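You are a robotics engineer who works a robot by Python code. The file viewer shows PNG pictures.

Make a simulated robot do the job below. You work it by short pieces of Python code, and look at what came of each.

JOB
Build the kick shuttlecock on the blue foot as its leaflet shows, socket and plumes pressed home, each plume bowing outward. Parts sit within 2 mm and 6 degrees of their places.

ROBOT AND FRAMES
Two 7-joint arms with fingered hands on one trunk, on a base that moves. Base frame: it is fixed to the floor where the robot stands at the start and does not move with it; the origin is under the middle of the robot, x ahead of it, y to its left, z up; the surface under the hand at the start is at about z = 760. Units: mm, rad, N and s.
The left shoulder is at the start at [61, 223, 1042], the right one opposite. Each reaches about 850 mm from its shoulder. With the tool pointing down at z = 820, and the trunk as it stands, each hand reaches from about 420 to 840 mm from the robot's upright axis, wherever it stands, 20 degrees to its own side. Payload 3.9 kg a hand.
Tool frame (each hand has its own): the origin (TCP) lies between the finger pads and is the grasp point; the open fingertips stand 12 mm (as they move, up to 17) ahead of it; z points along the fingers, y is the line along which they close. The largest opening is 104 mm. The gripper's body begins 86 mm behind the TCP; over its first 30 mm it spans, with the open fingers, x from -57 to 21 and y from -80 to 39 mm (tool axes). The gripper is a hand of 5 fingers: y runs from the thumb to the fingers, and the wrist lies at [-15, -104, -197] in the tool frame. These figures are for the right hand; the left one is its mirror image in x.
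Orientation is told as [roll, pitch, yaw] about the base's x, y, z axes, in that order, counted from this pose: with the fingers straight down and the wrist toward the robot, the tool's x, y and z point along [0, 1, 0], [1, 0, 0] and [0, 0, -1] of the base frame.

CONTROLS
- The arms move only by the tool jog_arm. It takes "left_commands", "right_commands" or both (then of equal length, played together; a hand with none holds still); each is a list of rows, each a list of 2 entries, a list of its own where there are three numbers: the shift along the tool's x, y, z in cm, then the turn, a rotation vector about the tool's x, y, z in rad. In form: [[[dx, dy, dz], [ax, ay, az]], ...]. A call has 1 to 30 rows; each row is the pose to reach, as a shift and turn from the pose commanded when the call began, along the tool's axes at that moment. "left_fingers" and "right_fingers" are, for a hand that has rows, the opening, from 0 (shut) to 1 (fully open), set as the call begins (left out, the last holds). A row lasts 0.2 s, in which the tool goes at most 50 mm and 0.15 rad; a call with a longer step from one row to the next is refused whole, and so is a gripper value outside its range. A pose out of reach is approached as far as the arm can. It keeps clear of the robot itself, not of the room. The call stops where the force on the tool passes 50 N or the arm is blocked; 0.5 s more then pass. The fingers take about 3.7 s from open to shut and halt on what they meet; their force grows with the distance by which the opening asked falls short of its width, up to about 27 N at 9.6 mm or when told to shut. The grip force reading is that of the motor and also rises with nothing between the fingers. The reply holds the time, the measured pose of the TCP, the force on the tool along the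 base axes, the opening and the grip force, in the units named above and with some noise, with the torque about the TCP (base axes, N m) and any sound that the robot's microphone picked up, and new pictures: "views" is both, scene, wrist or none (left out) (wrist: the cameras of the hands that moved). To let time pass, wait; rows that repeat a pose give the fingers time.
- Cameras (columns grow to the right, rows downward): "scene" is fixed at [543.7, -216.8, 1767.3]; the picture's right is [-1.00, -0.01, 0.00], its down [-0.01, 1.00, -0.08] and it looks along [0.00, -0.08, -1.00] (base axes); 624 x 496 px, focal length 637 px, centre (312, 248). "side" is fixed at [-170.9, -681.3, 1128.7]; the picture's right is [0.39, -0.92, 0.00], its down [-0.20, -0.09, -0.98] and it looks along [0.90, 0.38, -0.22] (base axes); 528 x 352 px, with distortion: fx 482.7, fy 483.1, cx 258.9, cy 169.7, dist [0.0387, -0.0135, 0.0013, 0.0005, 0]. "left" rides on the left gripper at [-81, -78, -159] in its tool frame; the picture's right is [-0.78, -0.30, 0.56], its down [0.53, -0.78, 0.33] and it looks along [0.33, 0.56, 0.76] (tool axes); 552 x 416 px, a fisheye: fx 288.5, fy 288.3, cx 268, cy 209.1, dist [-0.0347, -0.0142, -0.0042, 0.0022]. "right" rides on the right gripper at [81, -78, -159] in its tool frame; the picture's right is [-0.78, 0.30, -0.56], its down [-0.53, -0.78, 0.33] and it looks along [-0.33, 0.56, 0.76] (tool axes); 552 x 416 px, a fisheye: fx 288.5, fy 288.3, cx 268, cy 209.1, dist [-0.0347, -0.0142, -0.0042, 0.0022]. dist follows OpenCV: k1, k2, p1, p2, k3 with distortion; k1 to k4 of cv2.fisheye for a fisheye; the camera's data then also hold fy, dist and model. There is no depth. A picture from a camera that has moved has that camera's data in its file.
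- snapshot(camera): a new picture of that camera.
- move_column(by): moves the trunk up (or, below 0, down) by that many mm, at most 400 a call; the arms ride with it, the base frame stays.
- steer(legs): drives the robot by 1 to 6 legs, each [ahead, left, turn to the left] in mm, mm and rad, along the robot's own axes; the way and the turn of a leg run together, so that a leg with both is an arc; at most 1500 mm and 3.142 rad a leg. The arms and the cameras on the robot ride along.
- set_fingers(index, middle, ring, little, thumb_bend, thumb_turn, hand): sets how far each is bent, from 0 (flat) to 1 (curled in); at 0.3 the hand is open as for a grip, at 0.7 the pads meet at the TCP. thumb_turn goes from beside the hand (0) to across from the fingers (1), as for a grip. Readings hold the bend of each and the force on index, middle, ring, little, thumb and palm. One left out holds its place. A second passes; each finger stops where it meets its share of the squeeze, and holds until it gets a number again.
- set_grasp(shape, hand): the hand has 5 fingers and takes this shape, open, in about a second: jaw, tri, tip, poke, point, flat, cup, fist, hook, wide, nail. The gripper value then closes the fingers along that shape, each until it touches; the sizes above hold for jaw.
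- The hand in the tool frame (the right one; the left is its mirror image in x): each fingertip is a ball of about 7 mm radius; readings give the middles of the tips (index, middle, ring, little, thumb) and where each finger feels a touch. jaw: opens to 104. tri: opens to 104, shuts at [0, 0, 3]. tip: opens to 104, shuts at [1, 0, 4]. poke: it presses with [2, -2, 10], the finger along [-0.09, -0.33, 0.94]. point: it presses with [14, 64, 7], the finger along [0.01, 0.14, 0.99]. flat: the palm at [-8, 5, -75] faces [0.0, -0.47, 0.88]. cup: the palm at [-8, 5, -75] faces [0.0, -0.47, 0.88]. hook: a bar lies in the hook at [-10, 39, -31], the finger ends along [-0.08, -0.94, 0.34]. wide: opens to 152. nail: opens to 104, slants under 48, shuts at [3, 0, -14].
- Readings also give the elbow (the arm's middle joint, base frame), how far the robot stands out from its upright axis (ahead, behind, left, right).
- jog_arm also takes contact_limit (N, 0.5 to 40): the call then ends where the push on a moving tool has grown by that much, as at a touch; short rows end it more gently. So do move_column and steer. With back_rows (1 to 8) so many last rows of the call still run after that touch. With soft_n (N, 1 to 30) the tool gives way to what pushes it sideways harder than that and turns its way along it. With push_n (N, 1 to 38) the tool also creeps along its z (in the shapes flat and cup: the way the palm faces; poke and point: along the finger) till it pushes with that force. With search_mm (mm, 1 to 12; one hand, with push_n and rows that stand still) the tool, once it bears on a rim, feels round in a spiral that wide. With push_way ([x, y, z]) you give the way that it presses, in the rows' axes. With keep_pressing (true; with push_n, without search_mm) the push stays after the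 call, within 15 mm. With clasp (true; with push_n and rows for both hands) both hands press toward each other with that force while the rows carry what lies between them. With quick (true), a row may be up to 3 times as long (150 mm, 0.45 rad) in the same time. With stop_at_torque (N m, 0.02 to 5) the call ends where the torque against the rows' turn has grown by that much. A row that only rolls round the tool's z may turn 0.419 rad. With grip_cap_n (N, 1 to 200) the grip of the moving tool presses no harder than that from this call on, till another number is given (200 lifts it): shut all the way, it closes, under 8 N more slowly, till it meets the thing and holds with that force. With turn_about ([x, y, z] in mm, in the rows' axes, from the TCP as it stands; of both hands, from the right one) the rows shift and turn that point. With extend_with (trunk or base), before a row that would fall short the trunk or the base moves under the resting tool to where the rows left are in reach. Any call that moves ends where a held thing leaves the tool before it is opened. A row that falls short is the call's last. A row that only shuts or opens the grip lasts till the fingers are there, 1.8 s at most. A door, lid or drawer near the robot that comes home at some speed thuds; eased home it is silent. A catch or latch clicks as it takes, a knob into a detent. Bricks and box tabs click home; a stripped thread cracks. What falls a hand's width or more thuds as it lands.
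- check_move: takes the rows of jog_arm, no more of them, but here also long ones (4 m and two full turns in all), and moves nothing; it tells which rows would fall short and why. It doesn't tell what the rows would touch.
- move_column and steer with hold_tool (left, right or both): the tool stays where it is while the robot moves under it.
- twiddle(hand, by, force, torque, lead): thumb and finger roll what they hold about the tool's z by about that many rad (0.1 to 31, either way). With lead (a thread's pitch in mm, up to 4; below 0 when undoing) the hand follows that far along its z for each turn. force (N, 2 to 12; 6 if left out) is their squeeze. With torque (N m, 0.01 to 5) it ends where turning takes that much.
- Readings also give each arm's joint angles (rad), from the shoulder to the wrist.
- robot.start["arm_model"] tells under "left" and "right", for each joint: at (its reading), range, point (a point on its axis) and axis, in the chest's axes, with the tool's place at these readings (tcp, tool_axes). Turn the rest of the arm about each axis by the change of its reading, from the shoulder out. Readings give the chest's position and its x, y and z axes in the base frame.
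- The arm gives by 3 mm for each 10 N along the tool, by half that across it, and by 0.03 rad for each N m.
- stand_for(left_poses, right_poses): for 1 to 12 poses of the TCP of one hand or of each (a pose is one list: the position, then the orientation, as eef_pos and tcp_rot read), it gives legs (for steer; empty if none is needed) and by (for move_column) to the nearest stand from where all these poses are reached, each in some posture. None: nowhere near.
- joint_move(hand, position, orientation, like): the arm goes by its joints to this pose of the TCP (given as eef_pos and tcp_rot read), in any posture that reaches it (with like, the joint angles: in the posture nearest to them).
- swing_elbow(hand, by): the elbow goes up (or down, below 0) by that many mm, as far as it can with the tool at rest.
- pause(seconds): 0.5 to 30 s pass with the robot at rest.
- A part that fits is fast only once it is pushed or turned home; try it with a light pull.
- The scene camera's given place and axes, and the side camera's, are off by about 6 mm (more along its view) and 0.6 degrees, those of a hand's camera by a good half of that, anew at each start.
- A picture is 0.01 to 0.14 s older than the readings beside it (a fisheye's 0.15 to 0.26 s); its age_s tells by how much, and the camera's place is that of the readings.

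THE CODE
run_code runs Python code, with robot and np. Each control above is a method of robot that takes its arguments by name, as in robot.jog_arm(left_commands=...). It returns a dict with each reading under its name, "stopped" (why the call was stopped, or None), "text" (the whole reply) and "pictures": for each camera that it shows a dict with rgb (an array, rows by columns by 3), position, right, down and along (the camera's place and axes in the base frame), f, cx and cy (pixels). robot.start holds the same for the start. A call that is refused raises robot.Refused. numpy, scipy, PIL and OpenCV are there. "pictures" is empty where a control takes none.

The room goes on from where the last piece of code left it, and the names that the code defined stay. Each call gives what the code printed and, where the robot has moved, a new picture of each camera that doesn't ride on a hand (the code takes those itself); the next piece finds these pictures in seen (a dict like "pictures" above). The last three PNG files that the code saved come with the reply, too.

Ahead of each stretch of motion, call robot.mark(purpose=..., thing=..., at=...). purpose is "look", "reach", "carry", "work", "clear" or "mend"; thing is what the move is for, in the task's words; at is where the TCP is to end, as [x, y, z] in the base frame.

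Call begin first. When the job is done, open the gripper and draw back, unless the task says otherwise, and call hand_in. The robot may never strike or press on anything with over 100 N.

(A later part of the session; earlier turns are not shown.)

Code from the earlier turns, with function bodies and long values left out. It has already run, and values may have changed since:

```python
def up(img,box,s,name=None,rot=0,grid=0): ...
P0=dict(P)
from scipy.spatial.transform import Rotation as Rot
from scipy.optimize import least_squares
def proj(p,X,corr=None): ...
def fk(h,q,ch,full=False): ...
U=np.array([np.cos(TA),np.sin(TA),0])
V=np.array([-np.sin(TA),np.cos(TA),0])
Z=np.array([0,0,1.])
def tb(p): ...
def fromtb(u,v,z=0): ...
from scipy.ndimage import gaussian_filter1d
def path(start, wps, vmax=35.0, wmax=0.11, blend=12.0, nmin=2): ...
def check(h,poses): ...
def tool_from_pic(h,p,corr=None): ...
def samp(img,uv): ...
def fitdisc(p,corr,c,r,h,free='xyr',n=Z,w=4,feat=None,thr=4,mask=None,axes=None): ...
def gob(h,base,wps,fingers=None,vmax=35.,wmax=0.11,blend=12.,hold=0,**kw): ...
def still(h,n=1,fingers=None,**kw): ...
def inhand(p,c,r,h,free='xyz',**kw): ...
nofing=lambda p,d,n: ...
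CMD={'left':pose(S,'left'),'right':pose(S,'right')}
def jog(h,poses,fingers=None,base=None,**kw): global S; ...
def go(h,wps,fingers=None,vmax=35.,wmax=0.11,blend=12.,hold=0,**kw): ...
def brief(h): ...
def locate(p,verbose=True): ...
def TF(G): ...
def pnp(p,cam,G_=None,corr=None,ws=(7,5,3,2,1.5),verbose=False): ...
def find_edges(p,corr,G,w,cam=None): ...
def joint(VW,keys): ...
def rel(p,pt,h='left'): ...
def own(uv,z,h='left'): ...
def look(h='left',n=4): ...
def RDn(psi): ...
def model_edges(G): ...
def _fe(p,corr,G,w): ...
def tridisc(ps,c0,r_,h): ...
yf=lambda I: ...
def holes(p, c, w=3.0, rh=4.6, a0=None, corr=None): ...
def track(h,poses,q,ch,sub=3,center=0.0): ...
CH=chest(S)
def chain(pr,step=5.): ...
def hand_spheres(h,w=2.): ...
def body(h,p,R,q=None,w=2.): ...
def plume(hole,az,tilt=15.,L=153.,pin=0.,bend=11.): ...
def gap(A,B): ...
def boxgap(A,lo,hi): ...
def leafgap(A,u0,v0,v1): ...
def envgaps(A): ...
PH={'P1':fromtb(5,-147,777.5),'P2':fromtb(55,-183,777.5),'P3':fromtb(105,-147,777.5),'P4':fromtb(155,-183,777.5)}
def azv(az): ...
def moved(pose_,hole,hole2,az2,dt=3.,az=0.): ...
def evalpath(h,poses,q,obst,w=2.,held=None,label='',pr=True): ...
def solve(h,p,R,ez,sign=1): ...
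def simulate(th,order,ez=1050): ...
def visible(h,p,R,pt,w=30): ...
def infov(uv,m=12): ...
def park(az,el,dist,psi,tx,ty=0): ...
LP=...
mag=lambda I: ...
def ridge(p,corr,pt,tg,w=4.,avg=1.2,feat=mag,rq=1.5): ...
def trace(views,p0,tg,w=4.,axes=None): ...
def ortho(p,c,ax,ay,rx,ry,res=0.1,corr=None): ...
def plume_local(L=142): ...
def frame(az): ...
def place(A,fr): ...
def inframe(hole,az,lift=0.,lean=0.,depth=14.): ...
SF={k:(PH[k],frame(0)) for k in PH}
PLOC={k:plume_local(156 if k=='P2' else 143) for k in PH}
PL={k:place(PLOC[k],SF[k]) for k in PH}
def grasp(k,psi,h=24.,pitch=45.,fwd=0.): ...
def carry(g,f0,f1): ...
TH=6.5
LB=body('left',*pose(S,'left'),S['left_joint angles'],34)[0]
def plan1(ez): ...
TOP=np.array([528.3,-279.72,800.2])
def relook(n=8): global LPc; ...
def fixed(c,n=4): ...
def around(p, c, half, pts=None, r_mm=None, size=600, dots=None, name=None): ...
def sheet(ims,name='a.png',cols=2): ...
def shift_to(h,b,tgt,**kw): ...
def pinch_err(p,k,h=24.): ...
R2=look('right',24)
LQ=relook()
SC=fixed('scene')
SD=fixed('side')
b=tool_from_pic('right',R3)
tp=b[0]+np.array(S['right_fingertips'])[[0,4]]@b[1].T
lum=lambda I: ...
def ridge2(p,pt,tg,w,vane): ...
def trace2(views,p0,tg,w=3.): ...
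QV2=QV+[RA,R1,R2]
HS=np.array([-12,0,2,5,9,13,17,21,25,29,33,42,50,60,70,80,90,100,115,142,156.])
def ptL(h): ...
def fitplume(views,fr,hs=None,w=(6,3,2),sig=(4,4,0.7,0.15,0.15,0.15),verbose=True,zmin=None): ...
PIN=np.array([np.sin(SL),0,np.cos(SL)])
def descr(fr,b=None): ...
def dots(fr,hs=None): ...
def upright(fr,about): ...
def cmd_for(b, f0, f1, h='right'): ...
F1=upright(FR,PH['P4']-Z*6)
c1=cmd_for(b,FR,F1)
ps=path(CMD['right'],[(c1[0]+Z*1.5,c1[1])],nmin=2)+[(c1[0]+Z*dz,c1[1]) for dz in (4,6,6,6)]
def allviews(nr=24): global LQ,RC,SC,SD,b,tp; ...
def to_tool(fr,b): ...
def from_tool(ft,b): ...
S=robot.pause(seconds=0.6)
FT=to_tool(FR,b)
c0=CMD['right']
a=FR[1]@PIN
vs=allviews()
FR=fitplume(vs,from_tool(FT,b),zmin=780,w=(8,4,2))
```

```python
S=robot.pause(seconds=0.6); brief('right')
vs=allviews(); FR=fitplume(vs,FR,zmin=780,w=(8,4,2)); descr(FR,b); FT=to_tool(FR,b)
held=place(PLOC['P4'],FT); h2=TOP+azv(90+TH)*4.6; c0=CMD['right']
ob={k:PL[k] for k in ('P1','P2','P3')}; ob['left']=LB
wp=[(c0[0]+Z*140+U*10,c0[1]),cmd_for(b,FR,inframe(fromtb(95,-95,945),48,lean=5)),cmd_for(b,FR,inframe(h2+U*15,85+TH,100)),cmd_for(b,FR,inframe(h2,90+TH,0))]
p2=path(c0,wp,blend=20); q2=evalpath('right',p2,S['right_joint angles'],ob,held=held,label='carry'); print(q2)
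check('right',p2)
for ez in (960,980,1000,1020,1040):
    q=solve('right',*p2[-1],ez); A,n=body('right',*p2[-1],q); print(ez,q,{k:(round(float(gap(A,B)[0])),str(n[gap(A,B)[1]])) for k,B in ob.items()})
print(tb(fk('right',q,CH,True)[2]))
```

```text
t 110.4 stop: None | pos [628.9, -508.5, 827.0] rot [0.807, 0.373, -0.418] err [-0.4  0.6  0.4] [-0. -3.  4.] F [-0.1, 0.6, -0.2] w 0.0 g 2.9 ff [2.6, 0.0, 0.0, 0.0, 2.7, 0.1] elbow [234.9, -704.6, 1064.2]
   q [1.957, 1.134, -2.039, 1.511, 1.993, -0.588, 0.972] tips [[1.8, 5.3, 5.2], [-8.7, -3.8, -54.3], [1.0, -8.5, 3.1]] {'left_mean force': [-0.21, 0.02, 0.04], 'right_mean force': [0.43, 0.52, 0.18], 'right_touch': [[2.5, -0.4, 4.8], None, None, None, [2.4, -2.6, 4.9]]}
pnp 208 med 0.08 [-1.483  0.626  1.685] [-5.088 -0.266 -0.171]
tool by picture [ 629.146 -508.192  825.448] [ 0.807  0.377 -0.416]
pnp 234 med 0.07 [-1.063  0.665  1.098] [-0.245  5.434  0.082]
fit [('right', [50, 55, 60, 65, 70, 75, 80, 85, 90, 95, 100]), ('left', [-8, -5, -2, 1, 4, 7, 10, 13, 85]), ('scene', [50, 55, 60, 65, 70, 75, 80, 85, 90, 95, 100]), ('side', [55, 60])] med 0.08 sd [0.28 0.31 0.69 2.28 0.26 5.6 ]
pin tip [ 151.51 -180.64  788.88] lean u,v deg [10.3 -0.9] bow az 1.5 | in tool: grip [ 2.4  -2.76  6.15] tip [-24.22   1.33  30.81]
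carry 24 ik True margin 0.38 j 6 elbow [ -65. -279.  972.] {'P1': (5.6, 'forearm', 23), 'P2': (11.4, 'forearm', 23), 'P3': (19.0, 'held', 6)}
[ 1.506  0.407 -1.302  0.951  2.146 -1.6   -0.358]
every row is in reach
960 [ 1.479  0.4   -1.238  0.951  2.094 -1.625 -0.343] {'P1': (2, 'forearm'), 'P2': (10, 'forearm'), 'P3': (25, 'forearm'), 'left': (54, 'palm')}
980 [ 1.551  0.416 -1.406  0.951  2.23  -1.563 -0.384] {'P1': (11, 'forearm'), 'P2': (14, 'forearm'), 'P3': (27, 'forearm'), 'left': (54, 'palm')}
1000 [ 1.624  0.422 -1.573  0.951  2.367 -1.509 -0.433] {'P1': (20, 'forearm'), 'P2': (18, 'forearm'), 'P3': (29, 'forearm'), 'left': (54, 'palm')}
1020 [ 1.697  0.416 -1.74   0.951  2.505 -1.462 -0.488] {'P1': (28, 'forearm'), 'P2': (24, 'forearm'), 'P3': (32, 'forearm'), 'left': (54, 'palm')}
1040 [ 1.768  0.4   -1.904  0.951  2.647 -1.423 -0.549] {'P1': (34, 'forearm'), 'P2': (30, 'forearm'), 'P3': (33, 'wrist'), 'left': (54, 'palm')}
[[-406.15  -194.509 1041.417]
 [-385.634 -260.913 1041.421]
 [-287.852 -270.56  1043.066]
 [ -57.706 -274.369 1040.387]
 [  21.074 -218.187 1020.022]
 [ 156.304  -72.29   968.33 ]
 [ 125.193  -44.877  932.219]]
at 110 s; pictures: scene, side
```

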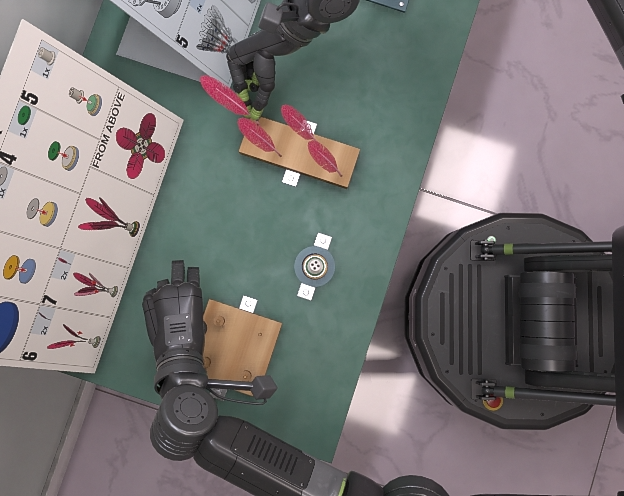

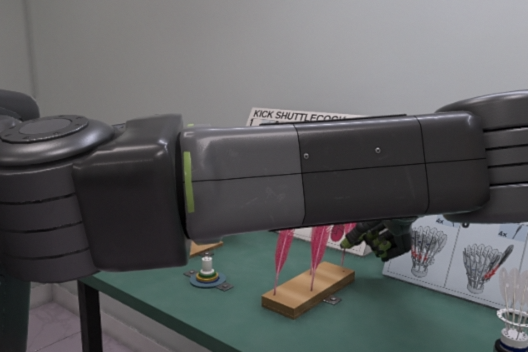

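```python
wp=[(c0[0]+Z*135+U*10,c0[1]),cmd_for(b,FR,inframe(fromtb(105,-95,935),48,lean=5)),cmd_for(b,FR,inframe(h2+U*15,85+TH,105)),cmd_for(b,FR,inframe(h2,90+TH,52))]
p2=path(c0,wp,vmax=30,wmax=0.1,blend=20); q2=evalpath('right',p2,S['right_joint angles'],ob,held=held,label='carry')
jog('right',p2+[p2[-1]]*2); brief('right'); print(tb(S['right_elbow']))
vs=allviews(); FR=fitplume(vs,from_tool(FT,b),w=(8,4,2)); descr(FR,b)
A,n=body('right',*b,S['right_joint angles']); print({k:(round(float(gap(A,B)[0])),str(n[gap(A,B)[1]])) for k,B in ob.items()})
sheet([around(p,tp.mean(0)-Z*20,70,dots=dots(FR)) for p in (SC,SD,LQ,RC)],'a.png')
up(RC['rgb'],(0,0,552,416),2,'b.png');
```

```text
carry 25 ik True margin 0.36 j 6 elbow [ -61. -282.  995.] {'P1': (44.6, 'forearm', 24), 'P2': (36.0, 'thumb', 2), 'P3': (13.7, 'held', 7)}
t 116.3 stop: None | pos [537.6, -271.6, 876.7] rot [0.816, 0.194, 1.24] err [ 0.9  0.4 -0.9] [ 2.  3. -1.] F [-0.3, -0.5, -0.2] w 0.0 g 3.1 ff [3.0, 0.0, 0.1, 0.0, 2.7, 0.0] elbow [389.3, -537.9, 1035.9]
   q [1.721, 0.449, -1.587, 1.014, 2.419, -1.531, -0.356] tips [[1.8, 5.3, 5.2], [-8.7, -3.1, -53.0], [1.0, -8.5, 3.1]] {'left_mean force': [0.26, 0.28, -0.14], 'right_mean force': [-0.18, 0.34, -0.24], 'right_touch': [[3.1, 0.0, 4.9], None, None, None, [2.4, -4.3, 5.4]]}
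[ -56.114 -287.661 1035.9  ]
pnp 117 med 0.08 [ 0.215 -0.539  3.799] [ 0.408 -0.001 -0.487]
tool by picture [ 535.098 -270.524  873.792] [0.813 0.195 1.24 ]
pnp 189 med 0.13 [-1.787  1.049  1.534] [-0.645  5.271 -1.12 ]
fit [('right', [50, 55, 60, 65, 70, 75, 80, 85, 90, 95, 100]), ('left', [-8, -5, -2, 1, 4, 7, 10]), ('scene', [50, 55, 60, 65, 70, 75, 80, 85, 90, 95, 100]), ('side', [-8, -5, -2, 1, 4, 7])] med 0.08 sd [0.38 0.1  0.79 0.95 0.38 2.77]
pin tip [ -1.52   5.52 835.79] lean u,v deg [-1.6  0.1] bow az 94.2 | in tool: grip [ 2.39 -2.21  5.6 ] tip [-24.87   1.79  29.56]
{'P1': (62, 'forearm'), 'P2': (56, 'forearm'), 'P3': (67, 'wrist'), 'left': (51, 'palm')}
at 116 s; pictures: scene, side, a.png, b.png
```

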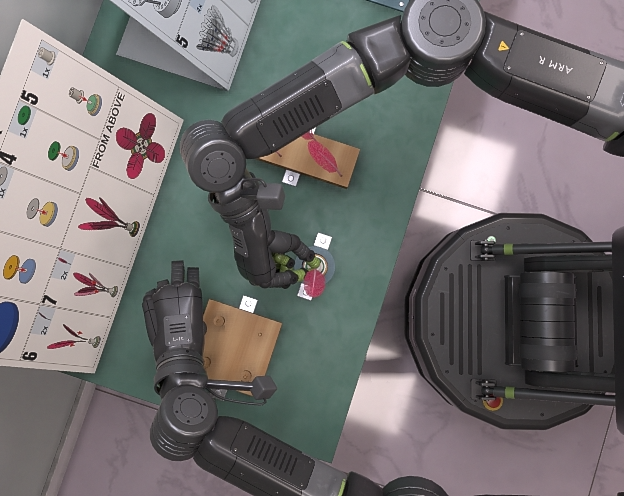

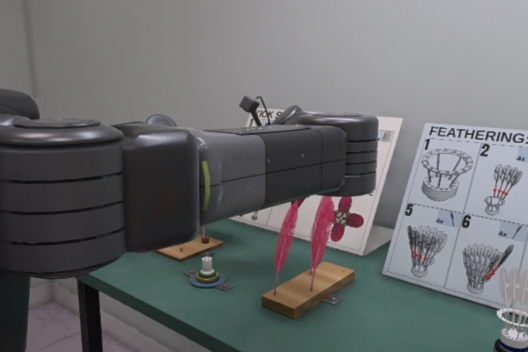

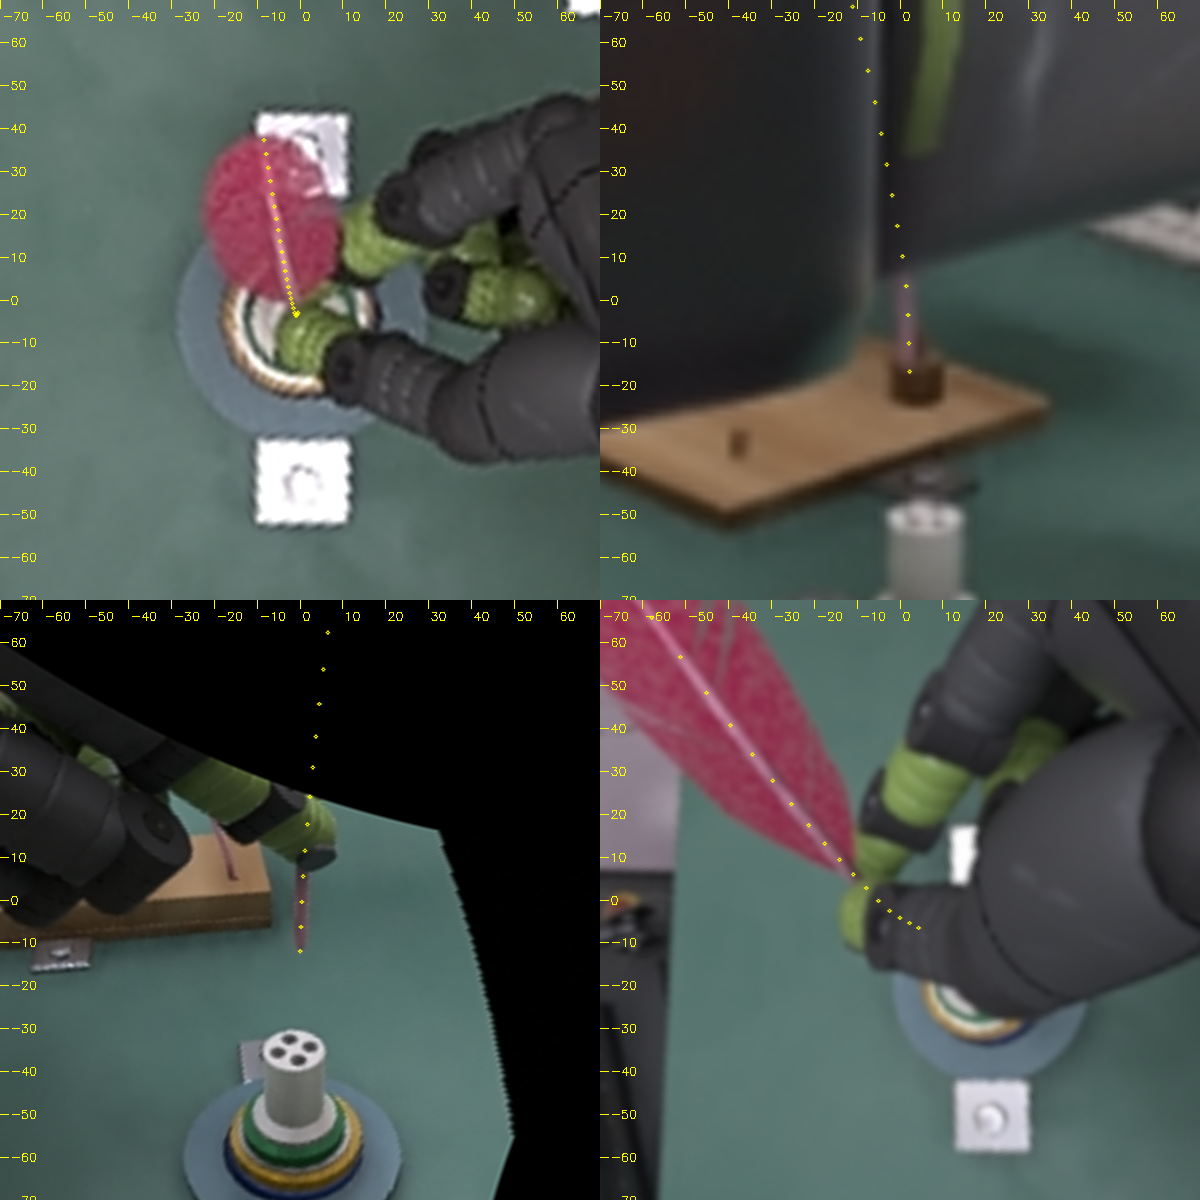

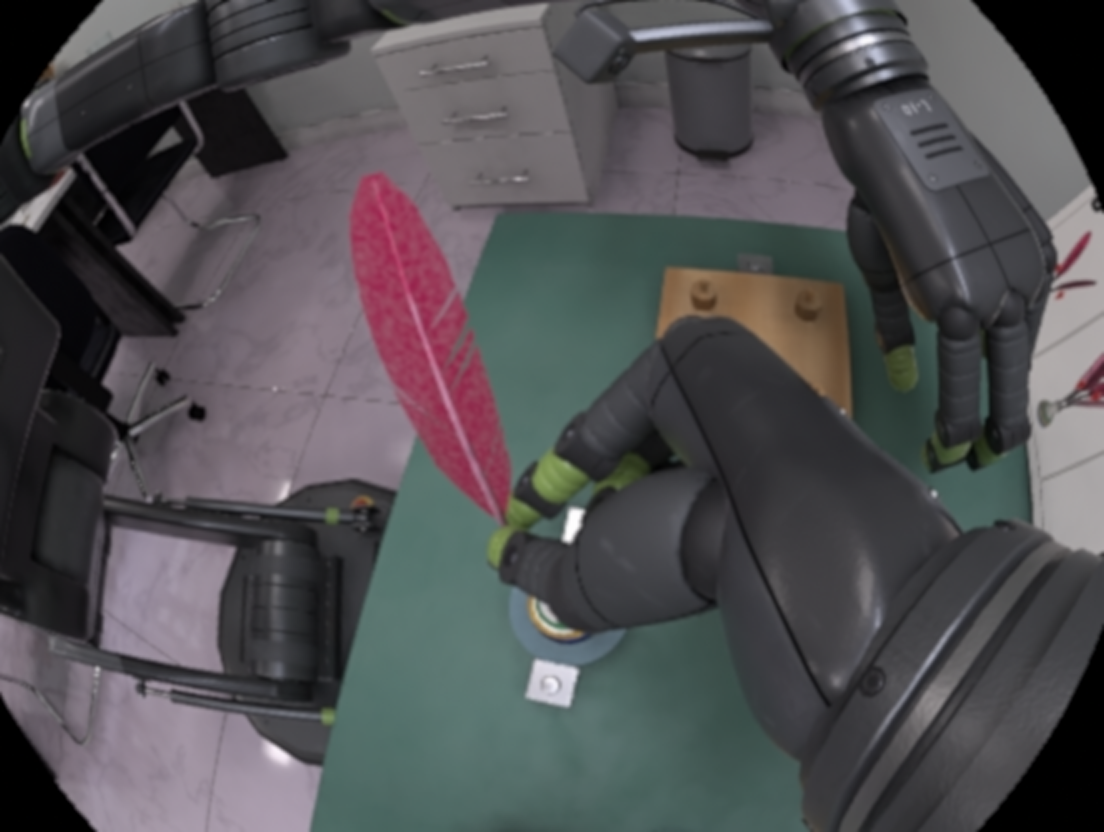

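```python
HE=np.arange(55,126,7.)
def vedge(p,pt,tg,inner,w):
    cr=p['corr']; uv=proj(p,pt,cr)[0]; t2=proj(p,pt+0.1*tg,cr)[0]-uv; t2/=np.linalg.norm(t2); nr=np.array([t2[1],-t2[0]])
    d=(uv-proj(p,inner,cr)[0])@nr
    if abs(d)<4 or not (6<uv[0]<p['rgb'].shape[1]-6 and 6<uv[1]<p['rgb'].shape[0]-6): return None
    if p.get('model')=='fisheye' and not infov(uv,10): return None
    nr=nr*np.sign(d); s=np.arange(-w-3,w+3.01,0.1); I=samp(p['rgb'],uv+s[:,None,None]*nr+np.linspace(-1.5,1.5,5)[None,:,None]*t2).mean(1)
    y=I[:,0]-I[:,1]; g=-gaussian_filter1d(y,8,order=1)*10; g[:30]=0; g[-30:]=0; k=g.argmax()
    if k<=30 or k>=len(s)-31 or g[k]<10 or mag(I[k-28])<18 or mag(I[k+28])>9: return None
    return uv+nr*s[k],nr
def vane_model(k,views,L):
    E={}
    for sg in (-1,1):
        hw=np.interp(HE,[29,58,90,L-25,L-8,L],[0,12.3,15,12.5,7,2]); pts=ptL(HE)+np.outer(hw*sg,[0,1,0])+[1.0,0,0]; cnt=np.zeros(len(HE))
        for w in (4,2.5,2):
            tg=np.gradient(pts,axis=0); new=pts.copy()
            for i in range(len(HE)):
                o,R=SF[k]; pt=o+R@pts[i]; ms=[(p,vedge(p,pt,R@tg[i],o+R@ptL(HE[i])[0],w)) for p in views]; ms=[(p,m) for p,m in ms if m is not None]; cnt[i]=len(ms)
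                if len(ms)>=3: new[i,:2]+=least_squares(lambda x:np.r_[[(proj(p,pt+R[:,:2]@x,p['corr'])[0]-m[0])@m[1] for p,m in ms],x*0.05],[0,0],loss='cauchy',f_scale=0.4).x
            pts=new
        E[sg]=pts; print(k,sg,'cup',(pts-ptL(HE))[:,0].round(1),'hw',pts[:,1].round(1),cnt.astype(int))
    return E
SF={k:(PH[k],frame(0.8)) for k in PH}
VM={k:vane_model(k,QV2+[P0['side'],P0['left']],156 if k=='P2' else 141) for k in PH}
def fitplume(views,fr,k,w=(8,4,2,1.5),sig=(4,4,0.7,0.15,0.15,0.15),verbose=True,zmin=None,hs=None):
    hs=np.r_[np.arange(-8,15,3),np.arange(50,101,5)] if hs is None else np.array(hs)
    g=ptL(24)[0]; x=np.zeros(6); L=np.vstack([ptL(hs),VM[k][-1],VM[k][1]]); Tn=np.vstack([ptL(hs+1)-ptL(hs-1)]+[np.gradient(VM[k][s_],axis=0) for s_ in (-1,1)]); hh=np.r_[hs,HE,HE]; n0=len(hs)
    def F(x):
        R=fr[1]@Rot.from_rotvec(x[3:]).as_matrix(); return fr[0]+fr[1]@(g+x[:3])-R@g,R
    for ww in w:
        o,R=F(x); M=[]
        for p in views:
            w_=max(1.5,ww*(1 if p['cam'] in('left','right') else 0.5))
            ms=[(i,ridge2(p,o+R@L[i],R@Tn[i],w_,hh[i]>33) if i<n0 else vedge(p,o+R@L[i],R@Tn[i],o+R@ptL(hh[i])[0],w_+0.5)) for i in range(len(L)) if zmin is None or (o+R@L[i])[2]>zmin]; ms=[(i,m) for i,m in ms if m is not None]
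            if ms: M.append((p,np.array([i for i,m in ms]),np.array([m[0] for i,m in ms]),np.array([m[1] for i,m in ms])))
        def f(x):
            o,R=F(x); return np.concatenate([((proj(p,o+L[i]@R.T,p['corr'])-e)*n).sum(1)/max(0.25,ww*0.12)/np.where(i<n0,1,2) for p,i,e,n in M]+[x/np.array(sig)])
        s=least_squares(f,x,loss='cauchy',x_scale=[1,1,1,.02,.02,.02]); x=s.x
    if verbose: print('fit',[(p['cam'],int((hh[i]<33).sum()),int(((hh[i]>33)&(i<n0)).sum()),int((i>=n0).sum())) for p,i,e,n in M],'med',(np.median(np.abs(s.fun[:-6]))*0.25).round(2),'sd',(np.sqrt(np.diag(np.linalg.inv(s.jac.T@s.jac+1e-6*np.eye(6))))*[1,1,1,57,57,57]).round(2))
    return F(x)
descr(fitplume([R2],SF['P4'],'P4',zmin=780))
FR=fitplume(vs,FR,'P4'); descr(FR,b); descr(fitplume([RC],FR,'P4',sig=(.5,.5,.5,.02,.02,.15)))
```

```text
P1 -1 cup [ 0.1  0.1  0.4  0.2  0.2 -0.1 -0.7 -0.5 -0.4  0.1 -0.1] hw [ -9.5 -10.7 -11.1 -11.7 -12.3 -12.7 -12.4 -11.9 -11.3 -11.1 -10. ] [11  9  8  8  7  5  4  5  4  4  3]
P1 1 cup [1.1 1.2 1.4 1.  1.5 1.5 1.7 1.4 1.8 1.4 1.4] hw [11.4 12.8 13.3 14.2 14.7 14.4 14.4 14.1 13.2 12.2 10.4] [ 9 11 11 10  9  9  8  6  6  5  5]
P2 -1 cup [-1.1  0.2  1.  -0.5 -0.5 -0.4 -0.5 -0.9  3.7  1.7  0.9] hw [-10.1 -10.9 -11.1 -11.6 -12.2 -12.6 -12.5 -11.7 -12.7 -11.1  -9.6] [6 6 6 6 7 5 5 4 6 5 5]
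P2 1 cup [-0.2 -1.   1.1  0.4  1.   1.   1.1  1.2  1.3  1.4  1.5] hw [10.6 12.3 13.  13.6 13.9 13.9 14.3 14.1 13.4 12.3 10.6] [5 5 6 3 3 5 6 8 6 6 6]
P3 -1 cup [ 0.6  0.8  1.1  0.7  0.5  0.3  0.  -0.3  0.8  1.8  1.3] hw [ -9.4 -10.5 -11.1 -11.7 -12.3 -12.7 -13.2 -12.7 -11.4 -10.   -9. ] [6 6 6 7 7 6 6 6 5 5 6]
P3 1 cup [1.  1.2 1.2 1.  1.5 1.3 1.4 1.4 1.4 1.5 1.6] hw [11.6 13.  13.6 14.3 14.6 14.5 14.7 14.3 13.5 12.5 10.6] [13 14 15 15 15 13 14 14 14 14 12]
P4 -1 cup [ 0.6  0.7  1.3  0.6  0.1  0.3 -0.4  0.4  0.8  1.1  1. ] hw [ -9.8 -10.9 -11.5 -12.1 -12.7 -12.8 -12.2 -12.  -11.6 -11.1  -9.3] [13 12 12 10  7  8  7  8  8  8  8]
P4 1 cup [0.8 1.  1.  0.9 0.4 1.  1.3 1.3 1.2 1.3 1.7] hw [11.6 12.9 13.4 14.2 14.3 14.4 14.6 14.2 13.4 12.2 10.4] [ 5  6  7  7  9 10  8  8  8  7  7]
fit [('right', 4, 11, 19)] med 0.06 sd [0.55 0.42 0.63 0.45 0.66 1.02]
pin tip [ 154.06 -183.07  765.57] lean u,v deg [4.9 0. ] bow az 0.9 
fit [('right', 0, 11, 21), ('left', 6, 0, 0), ('scene', 0, 11, 22), ('side', 6, 0, 0)] med 0.07 sd [0.24 0.07 0.55 0.21 0.2  0.57]
pin tip [ -1.86   4.87 836.75] lean u,v deg [-0.5  0.8] bow az 98.8 | in tool: grip [ 2.95 -2.62  4.92] tip [-24.06   0.96  29.23]
fit [('right', 0, 11, 21)] med 0.06 sd [0.39 0.28 0.47 0.32 0.85 1.05]
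pin tip [ -2.04   4.92 836.88] lean u,v deg [-0.3  0.6] bow az 98.5
at 116 s; pictures: none, as the robot has not moved
```

```python
FT=to_tool(FR,b)
go('right',[cmd_for(b,FR,inframe(h2,90+TH,17))],vmax=10,hold=2); brief('right'); print(tb(S['right_elbow']))
def status(k,hole,half=30):
    global FR,FT,vs
    vs=allviews(); FR=fitplume(vs,from_tool(FT,b),k,zmin=hole[2]+1.5,sig=(3,3,0.5,.1,.1,.1)); descr(FR,b); FT=to_tool(FR,b); print('hole',tb(hole).round(2))
    A,n=body('right',*b,S['right_joint angles']); print({k:(round(float(gap(A,B)[0]),1),str(n[gap(A,B)[1]])) for k,B in ob.items()})
    dd=np.r_[dots(FR),[hole]]
    sheet([around(SC,hole+Z*40,70,dots=dd),around(SD,hole+Z*8,half,dots=dd),around(LQ,hole+Z*8,half,dots=dd),around(RC,hole+Z*40,60,dots=dd)],'a.png')
status('P4',h2,24)
```

```text
t 118.0 stop: None | pos [537.7, -273.0, 846.0] rot [0.825, 0.182, 1.205] err [0.1 0.1 1.9] [-0.  4.  4.] F [-0.2, -0.5, 0.3] w 0.0 g 3.3 ff [3.0, 0.0, 0.1, 0.1, 2.7, 0.0] elbow [383.7, -540.0, 1015.0]
   q [1.656, 0.459, -1.576, 1.011, 2.4, -1.482, -0.38] tips [[1.8, 5.3, 5.2], [-8.7, -3.1, -53.0], [1.0, -8.5, 3.1]] {'left_mean force': [0.02, -0.18, 0.02], 'right_mean force': [0.24, -0.14, -0.09], 'right_touch': [[2.5, 0.8, 4.9], None, None, None, [3.1, -4.1, 5.8]]}
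[ -60.83 -291.34 1015.  ]
pnp 123 med 0.09 [ 0.388 -1.604  2.673] [-6.587  0.753  0.5  ]
tool by picture [ 537.734 -270.819  843.588] [0.822 0.186 1.206]
pnp 139 med 0.13 [-2.059  0.951  1.811] [-1.701  6.611 -1.667]
fit [('right', 0, 11, 21), ('left', 5, 0, 0), ('scene', 0, 11, 22), ('side', 8, 0, 0)] med 0.1 sd [0.21 0.12 0.41 0.24 0.24 0.59]
pin tip [  0.11   5.73 806.48] lean u,v deg [-0.1  0.6] bow az 97.0 | in tool: grip [ 3.01 -2.59  5.08] tip [-24.05   0.79  29.37]
hole [ -1.24   4.85 800.2 ]
{'P1': (34.5, 'forearm'), 'P2': (28.3, 'forearm'), 'P3': (38.8, 'wrist'), 'left': (51.7, 'palm')}
at 118 s; pictures: scene, side, a.png
```

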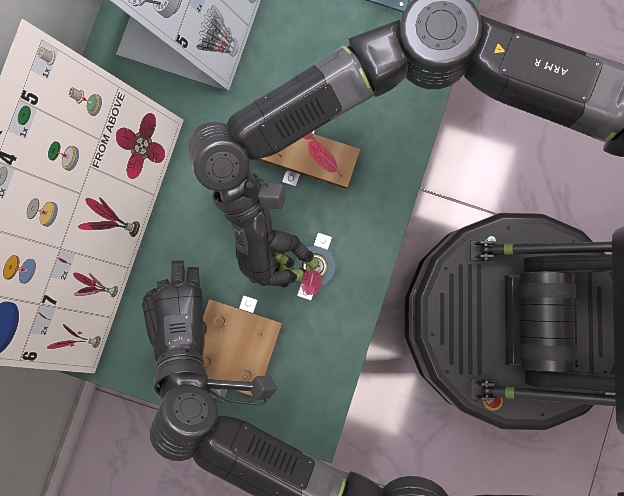

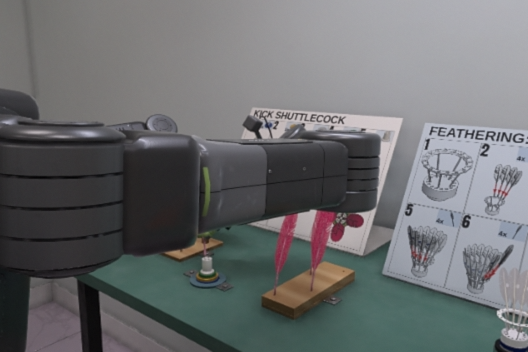

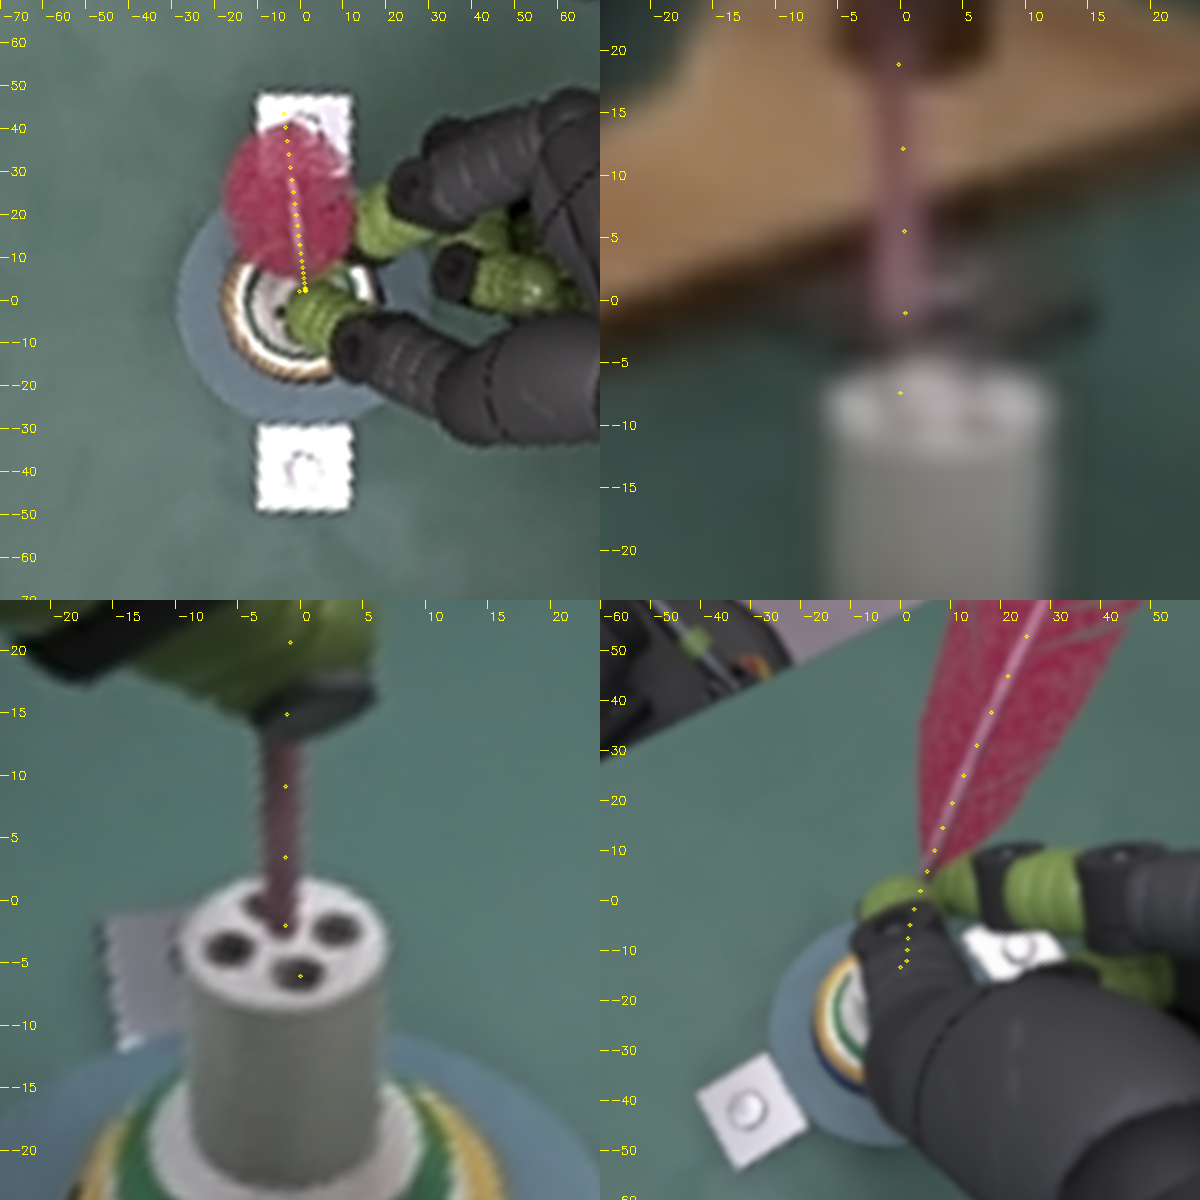

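```python
def tipw(fr=None):
    fr=FR if fr is None else fr; return fr[0]+fr[1]@ptL(HS[0])[0]
c0=CMD['right']; d=h2+Z*1.2-tipw()
jog('right',[(c0[0]+d*[1,1,0.5],c0[1])]+[(c0[0]+d,c0[1])]*3); brief('right')
status('P4',h2,24)
```

```text
t 118.9 stop: None | pos [537.4, -272.7, 840.7] rot [0.823, 0.182, 1.205] err [1.3 0.9 1.7] [-1.  2.  4.] F [-0.7, -0.4, 0.5] w 0.0 g 2.5 ff [3.0, 0.0, 0.1, 0.0, 2.7, 0.0] elbow [382.9, -547.1, 1010.1]
   q [1.648, 0.464, -1.576, 1.021, 2.395, -1.473, -0.384] tips [[1.8, 5.3, 5.2], [-8.7, -3.1, -53.0], [1.0, -8.5, 3.1]] {'left_mean force': [0.16, 0.04, 0.06], 'right_mean force': [-0.08, -0.06, -0.16], 'right_touch': [[2.9, -0.3, 4.3], None, None, None, [3.0, -3.1, 5.2]]}
pnp 126 med 0.09 [-0.334 -1.464  2.143] [-3.524  3.571 -0.298]
tool by picture [ 535.125 -271.249  837.997] [0.819 0.184 1.205]
pnp 140 med 0.13 [-2.226  0.685  1.874] [-2.536  7.714 -1.589]
fit [('right', 0, 11, 21), ('left', 5, 0, 0), ('scene', 0, 11, 22), ('side', 8, 0, 0)] med 0.1 sd [0.28 0.16 0.58 0.25 0.26 0.56]
pin tip [ -1.63   4.82 801.84] lean u,v deg [-0.3 -0.3] bow az 95.6 | in tool: grip [ 3.31 -3.    4.  ] tip [-23.66   0.83  28.32]
hole [ -1.24   4.85 800.2 ]
{'P1': (30.7, 'forearm'), 'P2': (25.2, 'forearm'), 'P3': (34.1, 'wrist'), 'left': (54.9, 'palm')}
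at 119 s; pictures: scene, side, a.png
```

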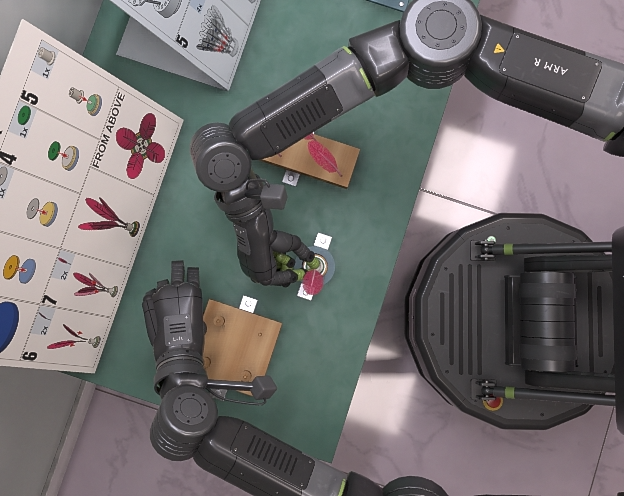

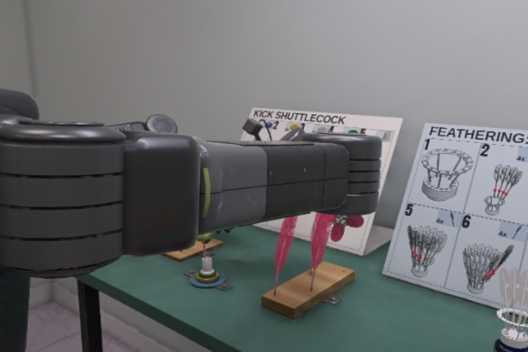

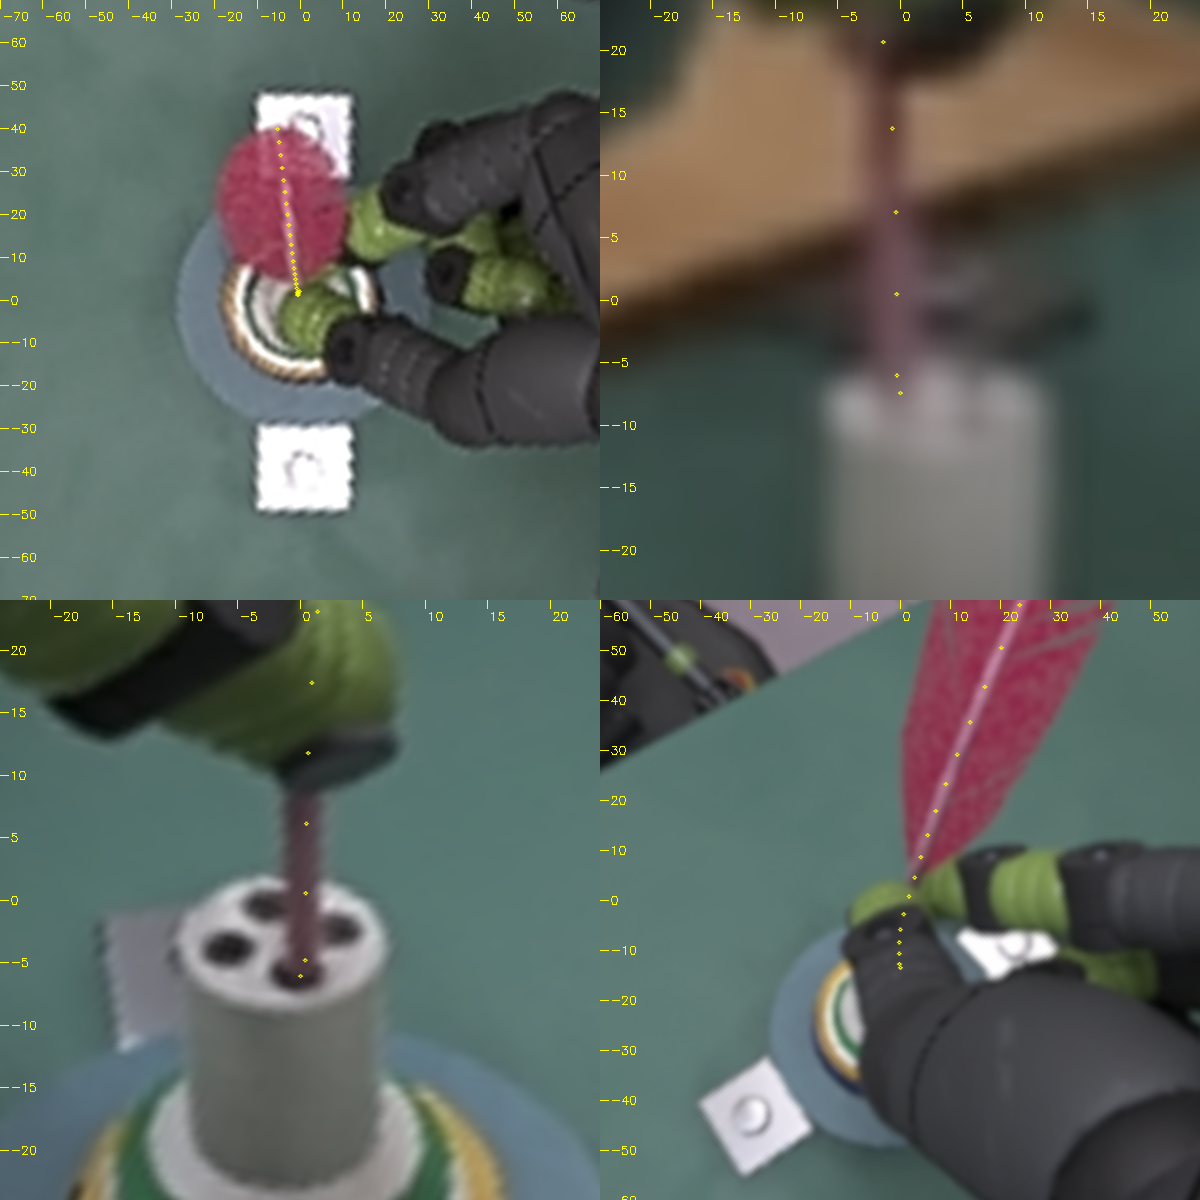

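```python
c0=CMD['right']; d=U*0.3-V*0.1
jog('right',[(c0[0]+d-Z*dz,c0[1]) for dz in (1.5,3.5,6,8.5,10.5,10.5,10.5)],contact_limit=2); brief('right')
status('P4',h2,24)
```

```text
t 120.5 stop: None | pos [536.7, -274.0, 828.7] rot [0.825, 0.182, 1.205] err [ 0.4 -0.2  0.2] [-0.  4.  4.] F [-0.3, 0.7, -0.2] w 0.0 g 3.6 ff [3.0, 0.0, 0.0, 0.1, 2.7, 0.1] elbow [382.2, -546.9, 1005.0]
   q [1.627, 0.463, -1.574, 1.011, 2.384, -1.466, -0.4] tips [[1.8, 5.3, 5.2], [-8.7, -3.1, -53.0], [1.0, -8.5, 3.1]] {'left_mean force': [-0.08, 0.29, 0.29], 'right_mean force': [0.09, -0.02, 0.1], 'right_touch': [[2.4, 0.4, 4.3], None, None, None, [3.0, -2.6, 5.1]]}
pnp 124 med 0.09 [ 0.474 -3.126  2.82 ] [-4.488  2.261  2.843]
tool by picture [ 535.778 -271.782  827.072] [0.822 0.186 1.206]
pnp 144 med 0.12 [-1.883  0.866  1.629] [-1.756  6.123 -1.468]
fit [('right', 0, 11, 21), ('left', 2, 2, 2), ('scene', 0, 11, 22), ('side', 5, 0, 0)] med 0.11 sd [0.22 0.1  0.63 0.23 0.24 0.59]
pin tip [ -1.34   4.74 790.3 ] lean u,v deg [-0.2 -0.2] bow az 97.2 | in tool: grip [ 3.24 -2.68  4.79] tip [-23.82   1.23  29.  ]
hole [ -1.24   4.85 800.2 ]
{'P1': (21.9, 'forearm'), 'P2': (16.5, 'forearm'), 'P3': (27.0, 'wrist'), 'left': (55.9, 'palm')}
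at 121 s; pictures: scene, side, a.png
```

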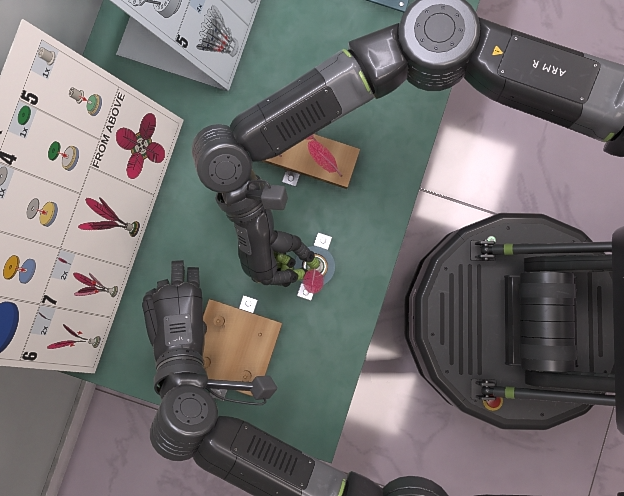

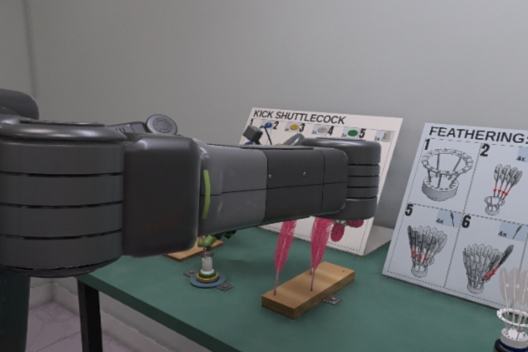

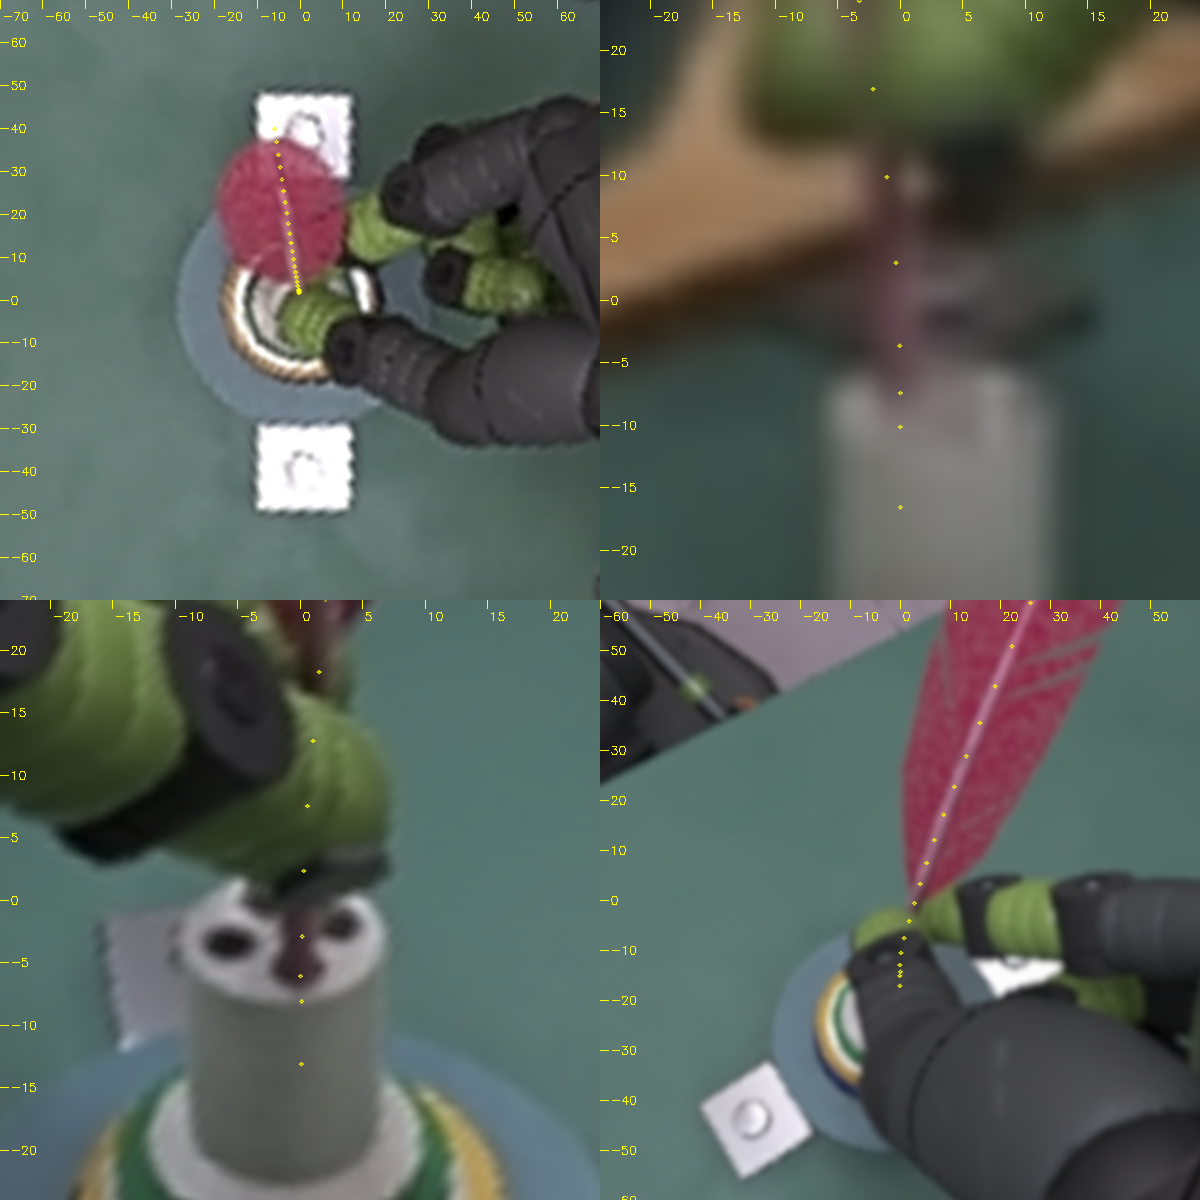

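```python
robot.mark(purpose='work',thing='first plume',at=(CMD['right'][0]-Z*4).round().tolist())
c0=CMD['right']
jog('right',[(c0[0]-Z*dz,c0[1]) for dz in (1.5,3,4.5,6,6,6)],contact_limit=3.5); brief('right')
status('P4',h2,24)
```

```text
t 122.4 stop: None | pos [536.8, -274.2, 826.3] rot [0.823, 0.18, 1.205] err [ 0.5 -0.4  3.8] [1. 1. 4.] F [0.8, 0.2, 3.3] w 0.0 g 5.3 ff [5.3, 0.1, 0.0, 0.0, 5.4, 0.0] elbow [381.9, -542.9, 1008.5]
   q [1.641, 0.461, -1.609, 1.011, 2.412, -1.452, -0.414] tips [[2.0, 4.6, 4.5], [-8.9, -2.8, -56.8], [2.5, -6.7, 3.3]] {'left_mean force': [-0.16, 0.1, -0.15], 'right_mean force': [0.66, 0.26, 2.5], 'right_touch': [[3.3, -0.3, 4.6], None, None, None, [2.5, -1.8, 5.2]], 'heard': 'snap'}
pnp 126 med 0.09 [ 0.233 -2.159  2.406] [-4.819  1.015  0.568]
tool by picture [ 535.806 -271.304  823.904] [0.821 0.185 1.206]
pnp 153 med 0.13 [-2.19   0.549  1.695] [-2.909  7.371 -0.791]
fit [('right', 0, 11, 21), ('left', 1, 3, 0), ('scene', 0, 11, 22), ('side', 4, 0, 0)] med 0.08 sd [0.27 0.16 0.69 0.25 0.25 0.56]
pin tip [ -1.93   5.42 788.24] lean u,v deg [-0.8  0.2] bow az 95.8 | in tool: grip [ 4.64 -2.46  4.61] tip [-22.63   1.17  28.62]
hole [ -1.24   4.85 800.2 ]
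{'P1': (22.1, 'forearm'), 'P2': (17.2, 'forearm'), 'P3': (25.4, 'wrist'), 'left': (56.3, 'palm')}
at 122 s; pictures: scene, side, a.png
```

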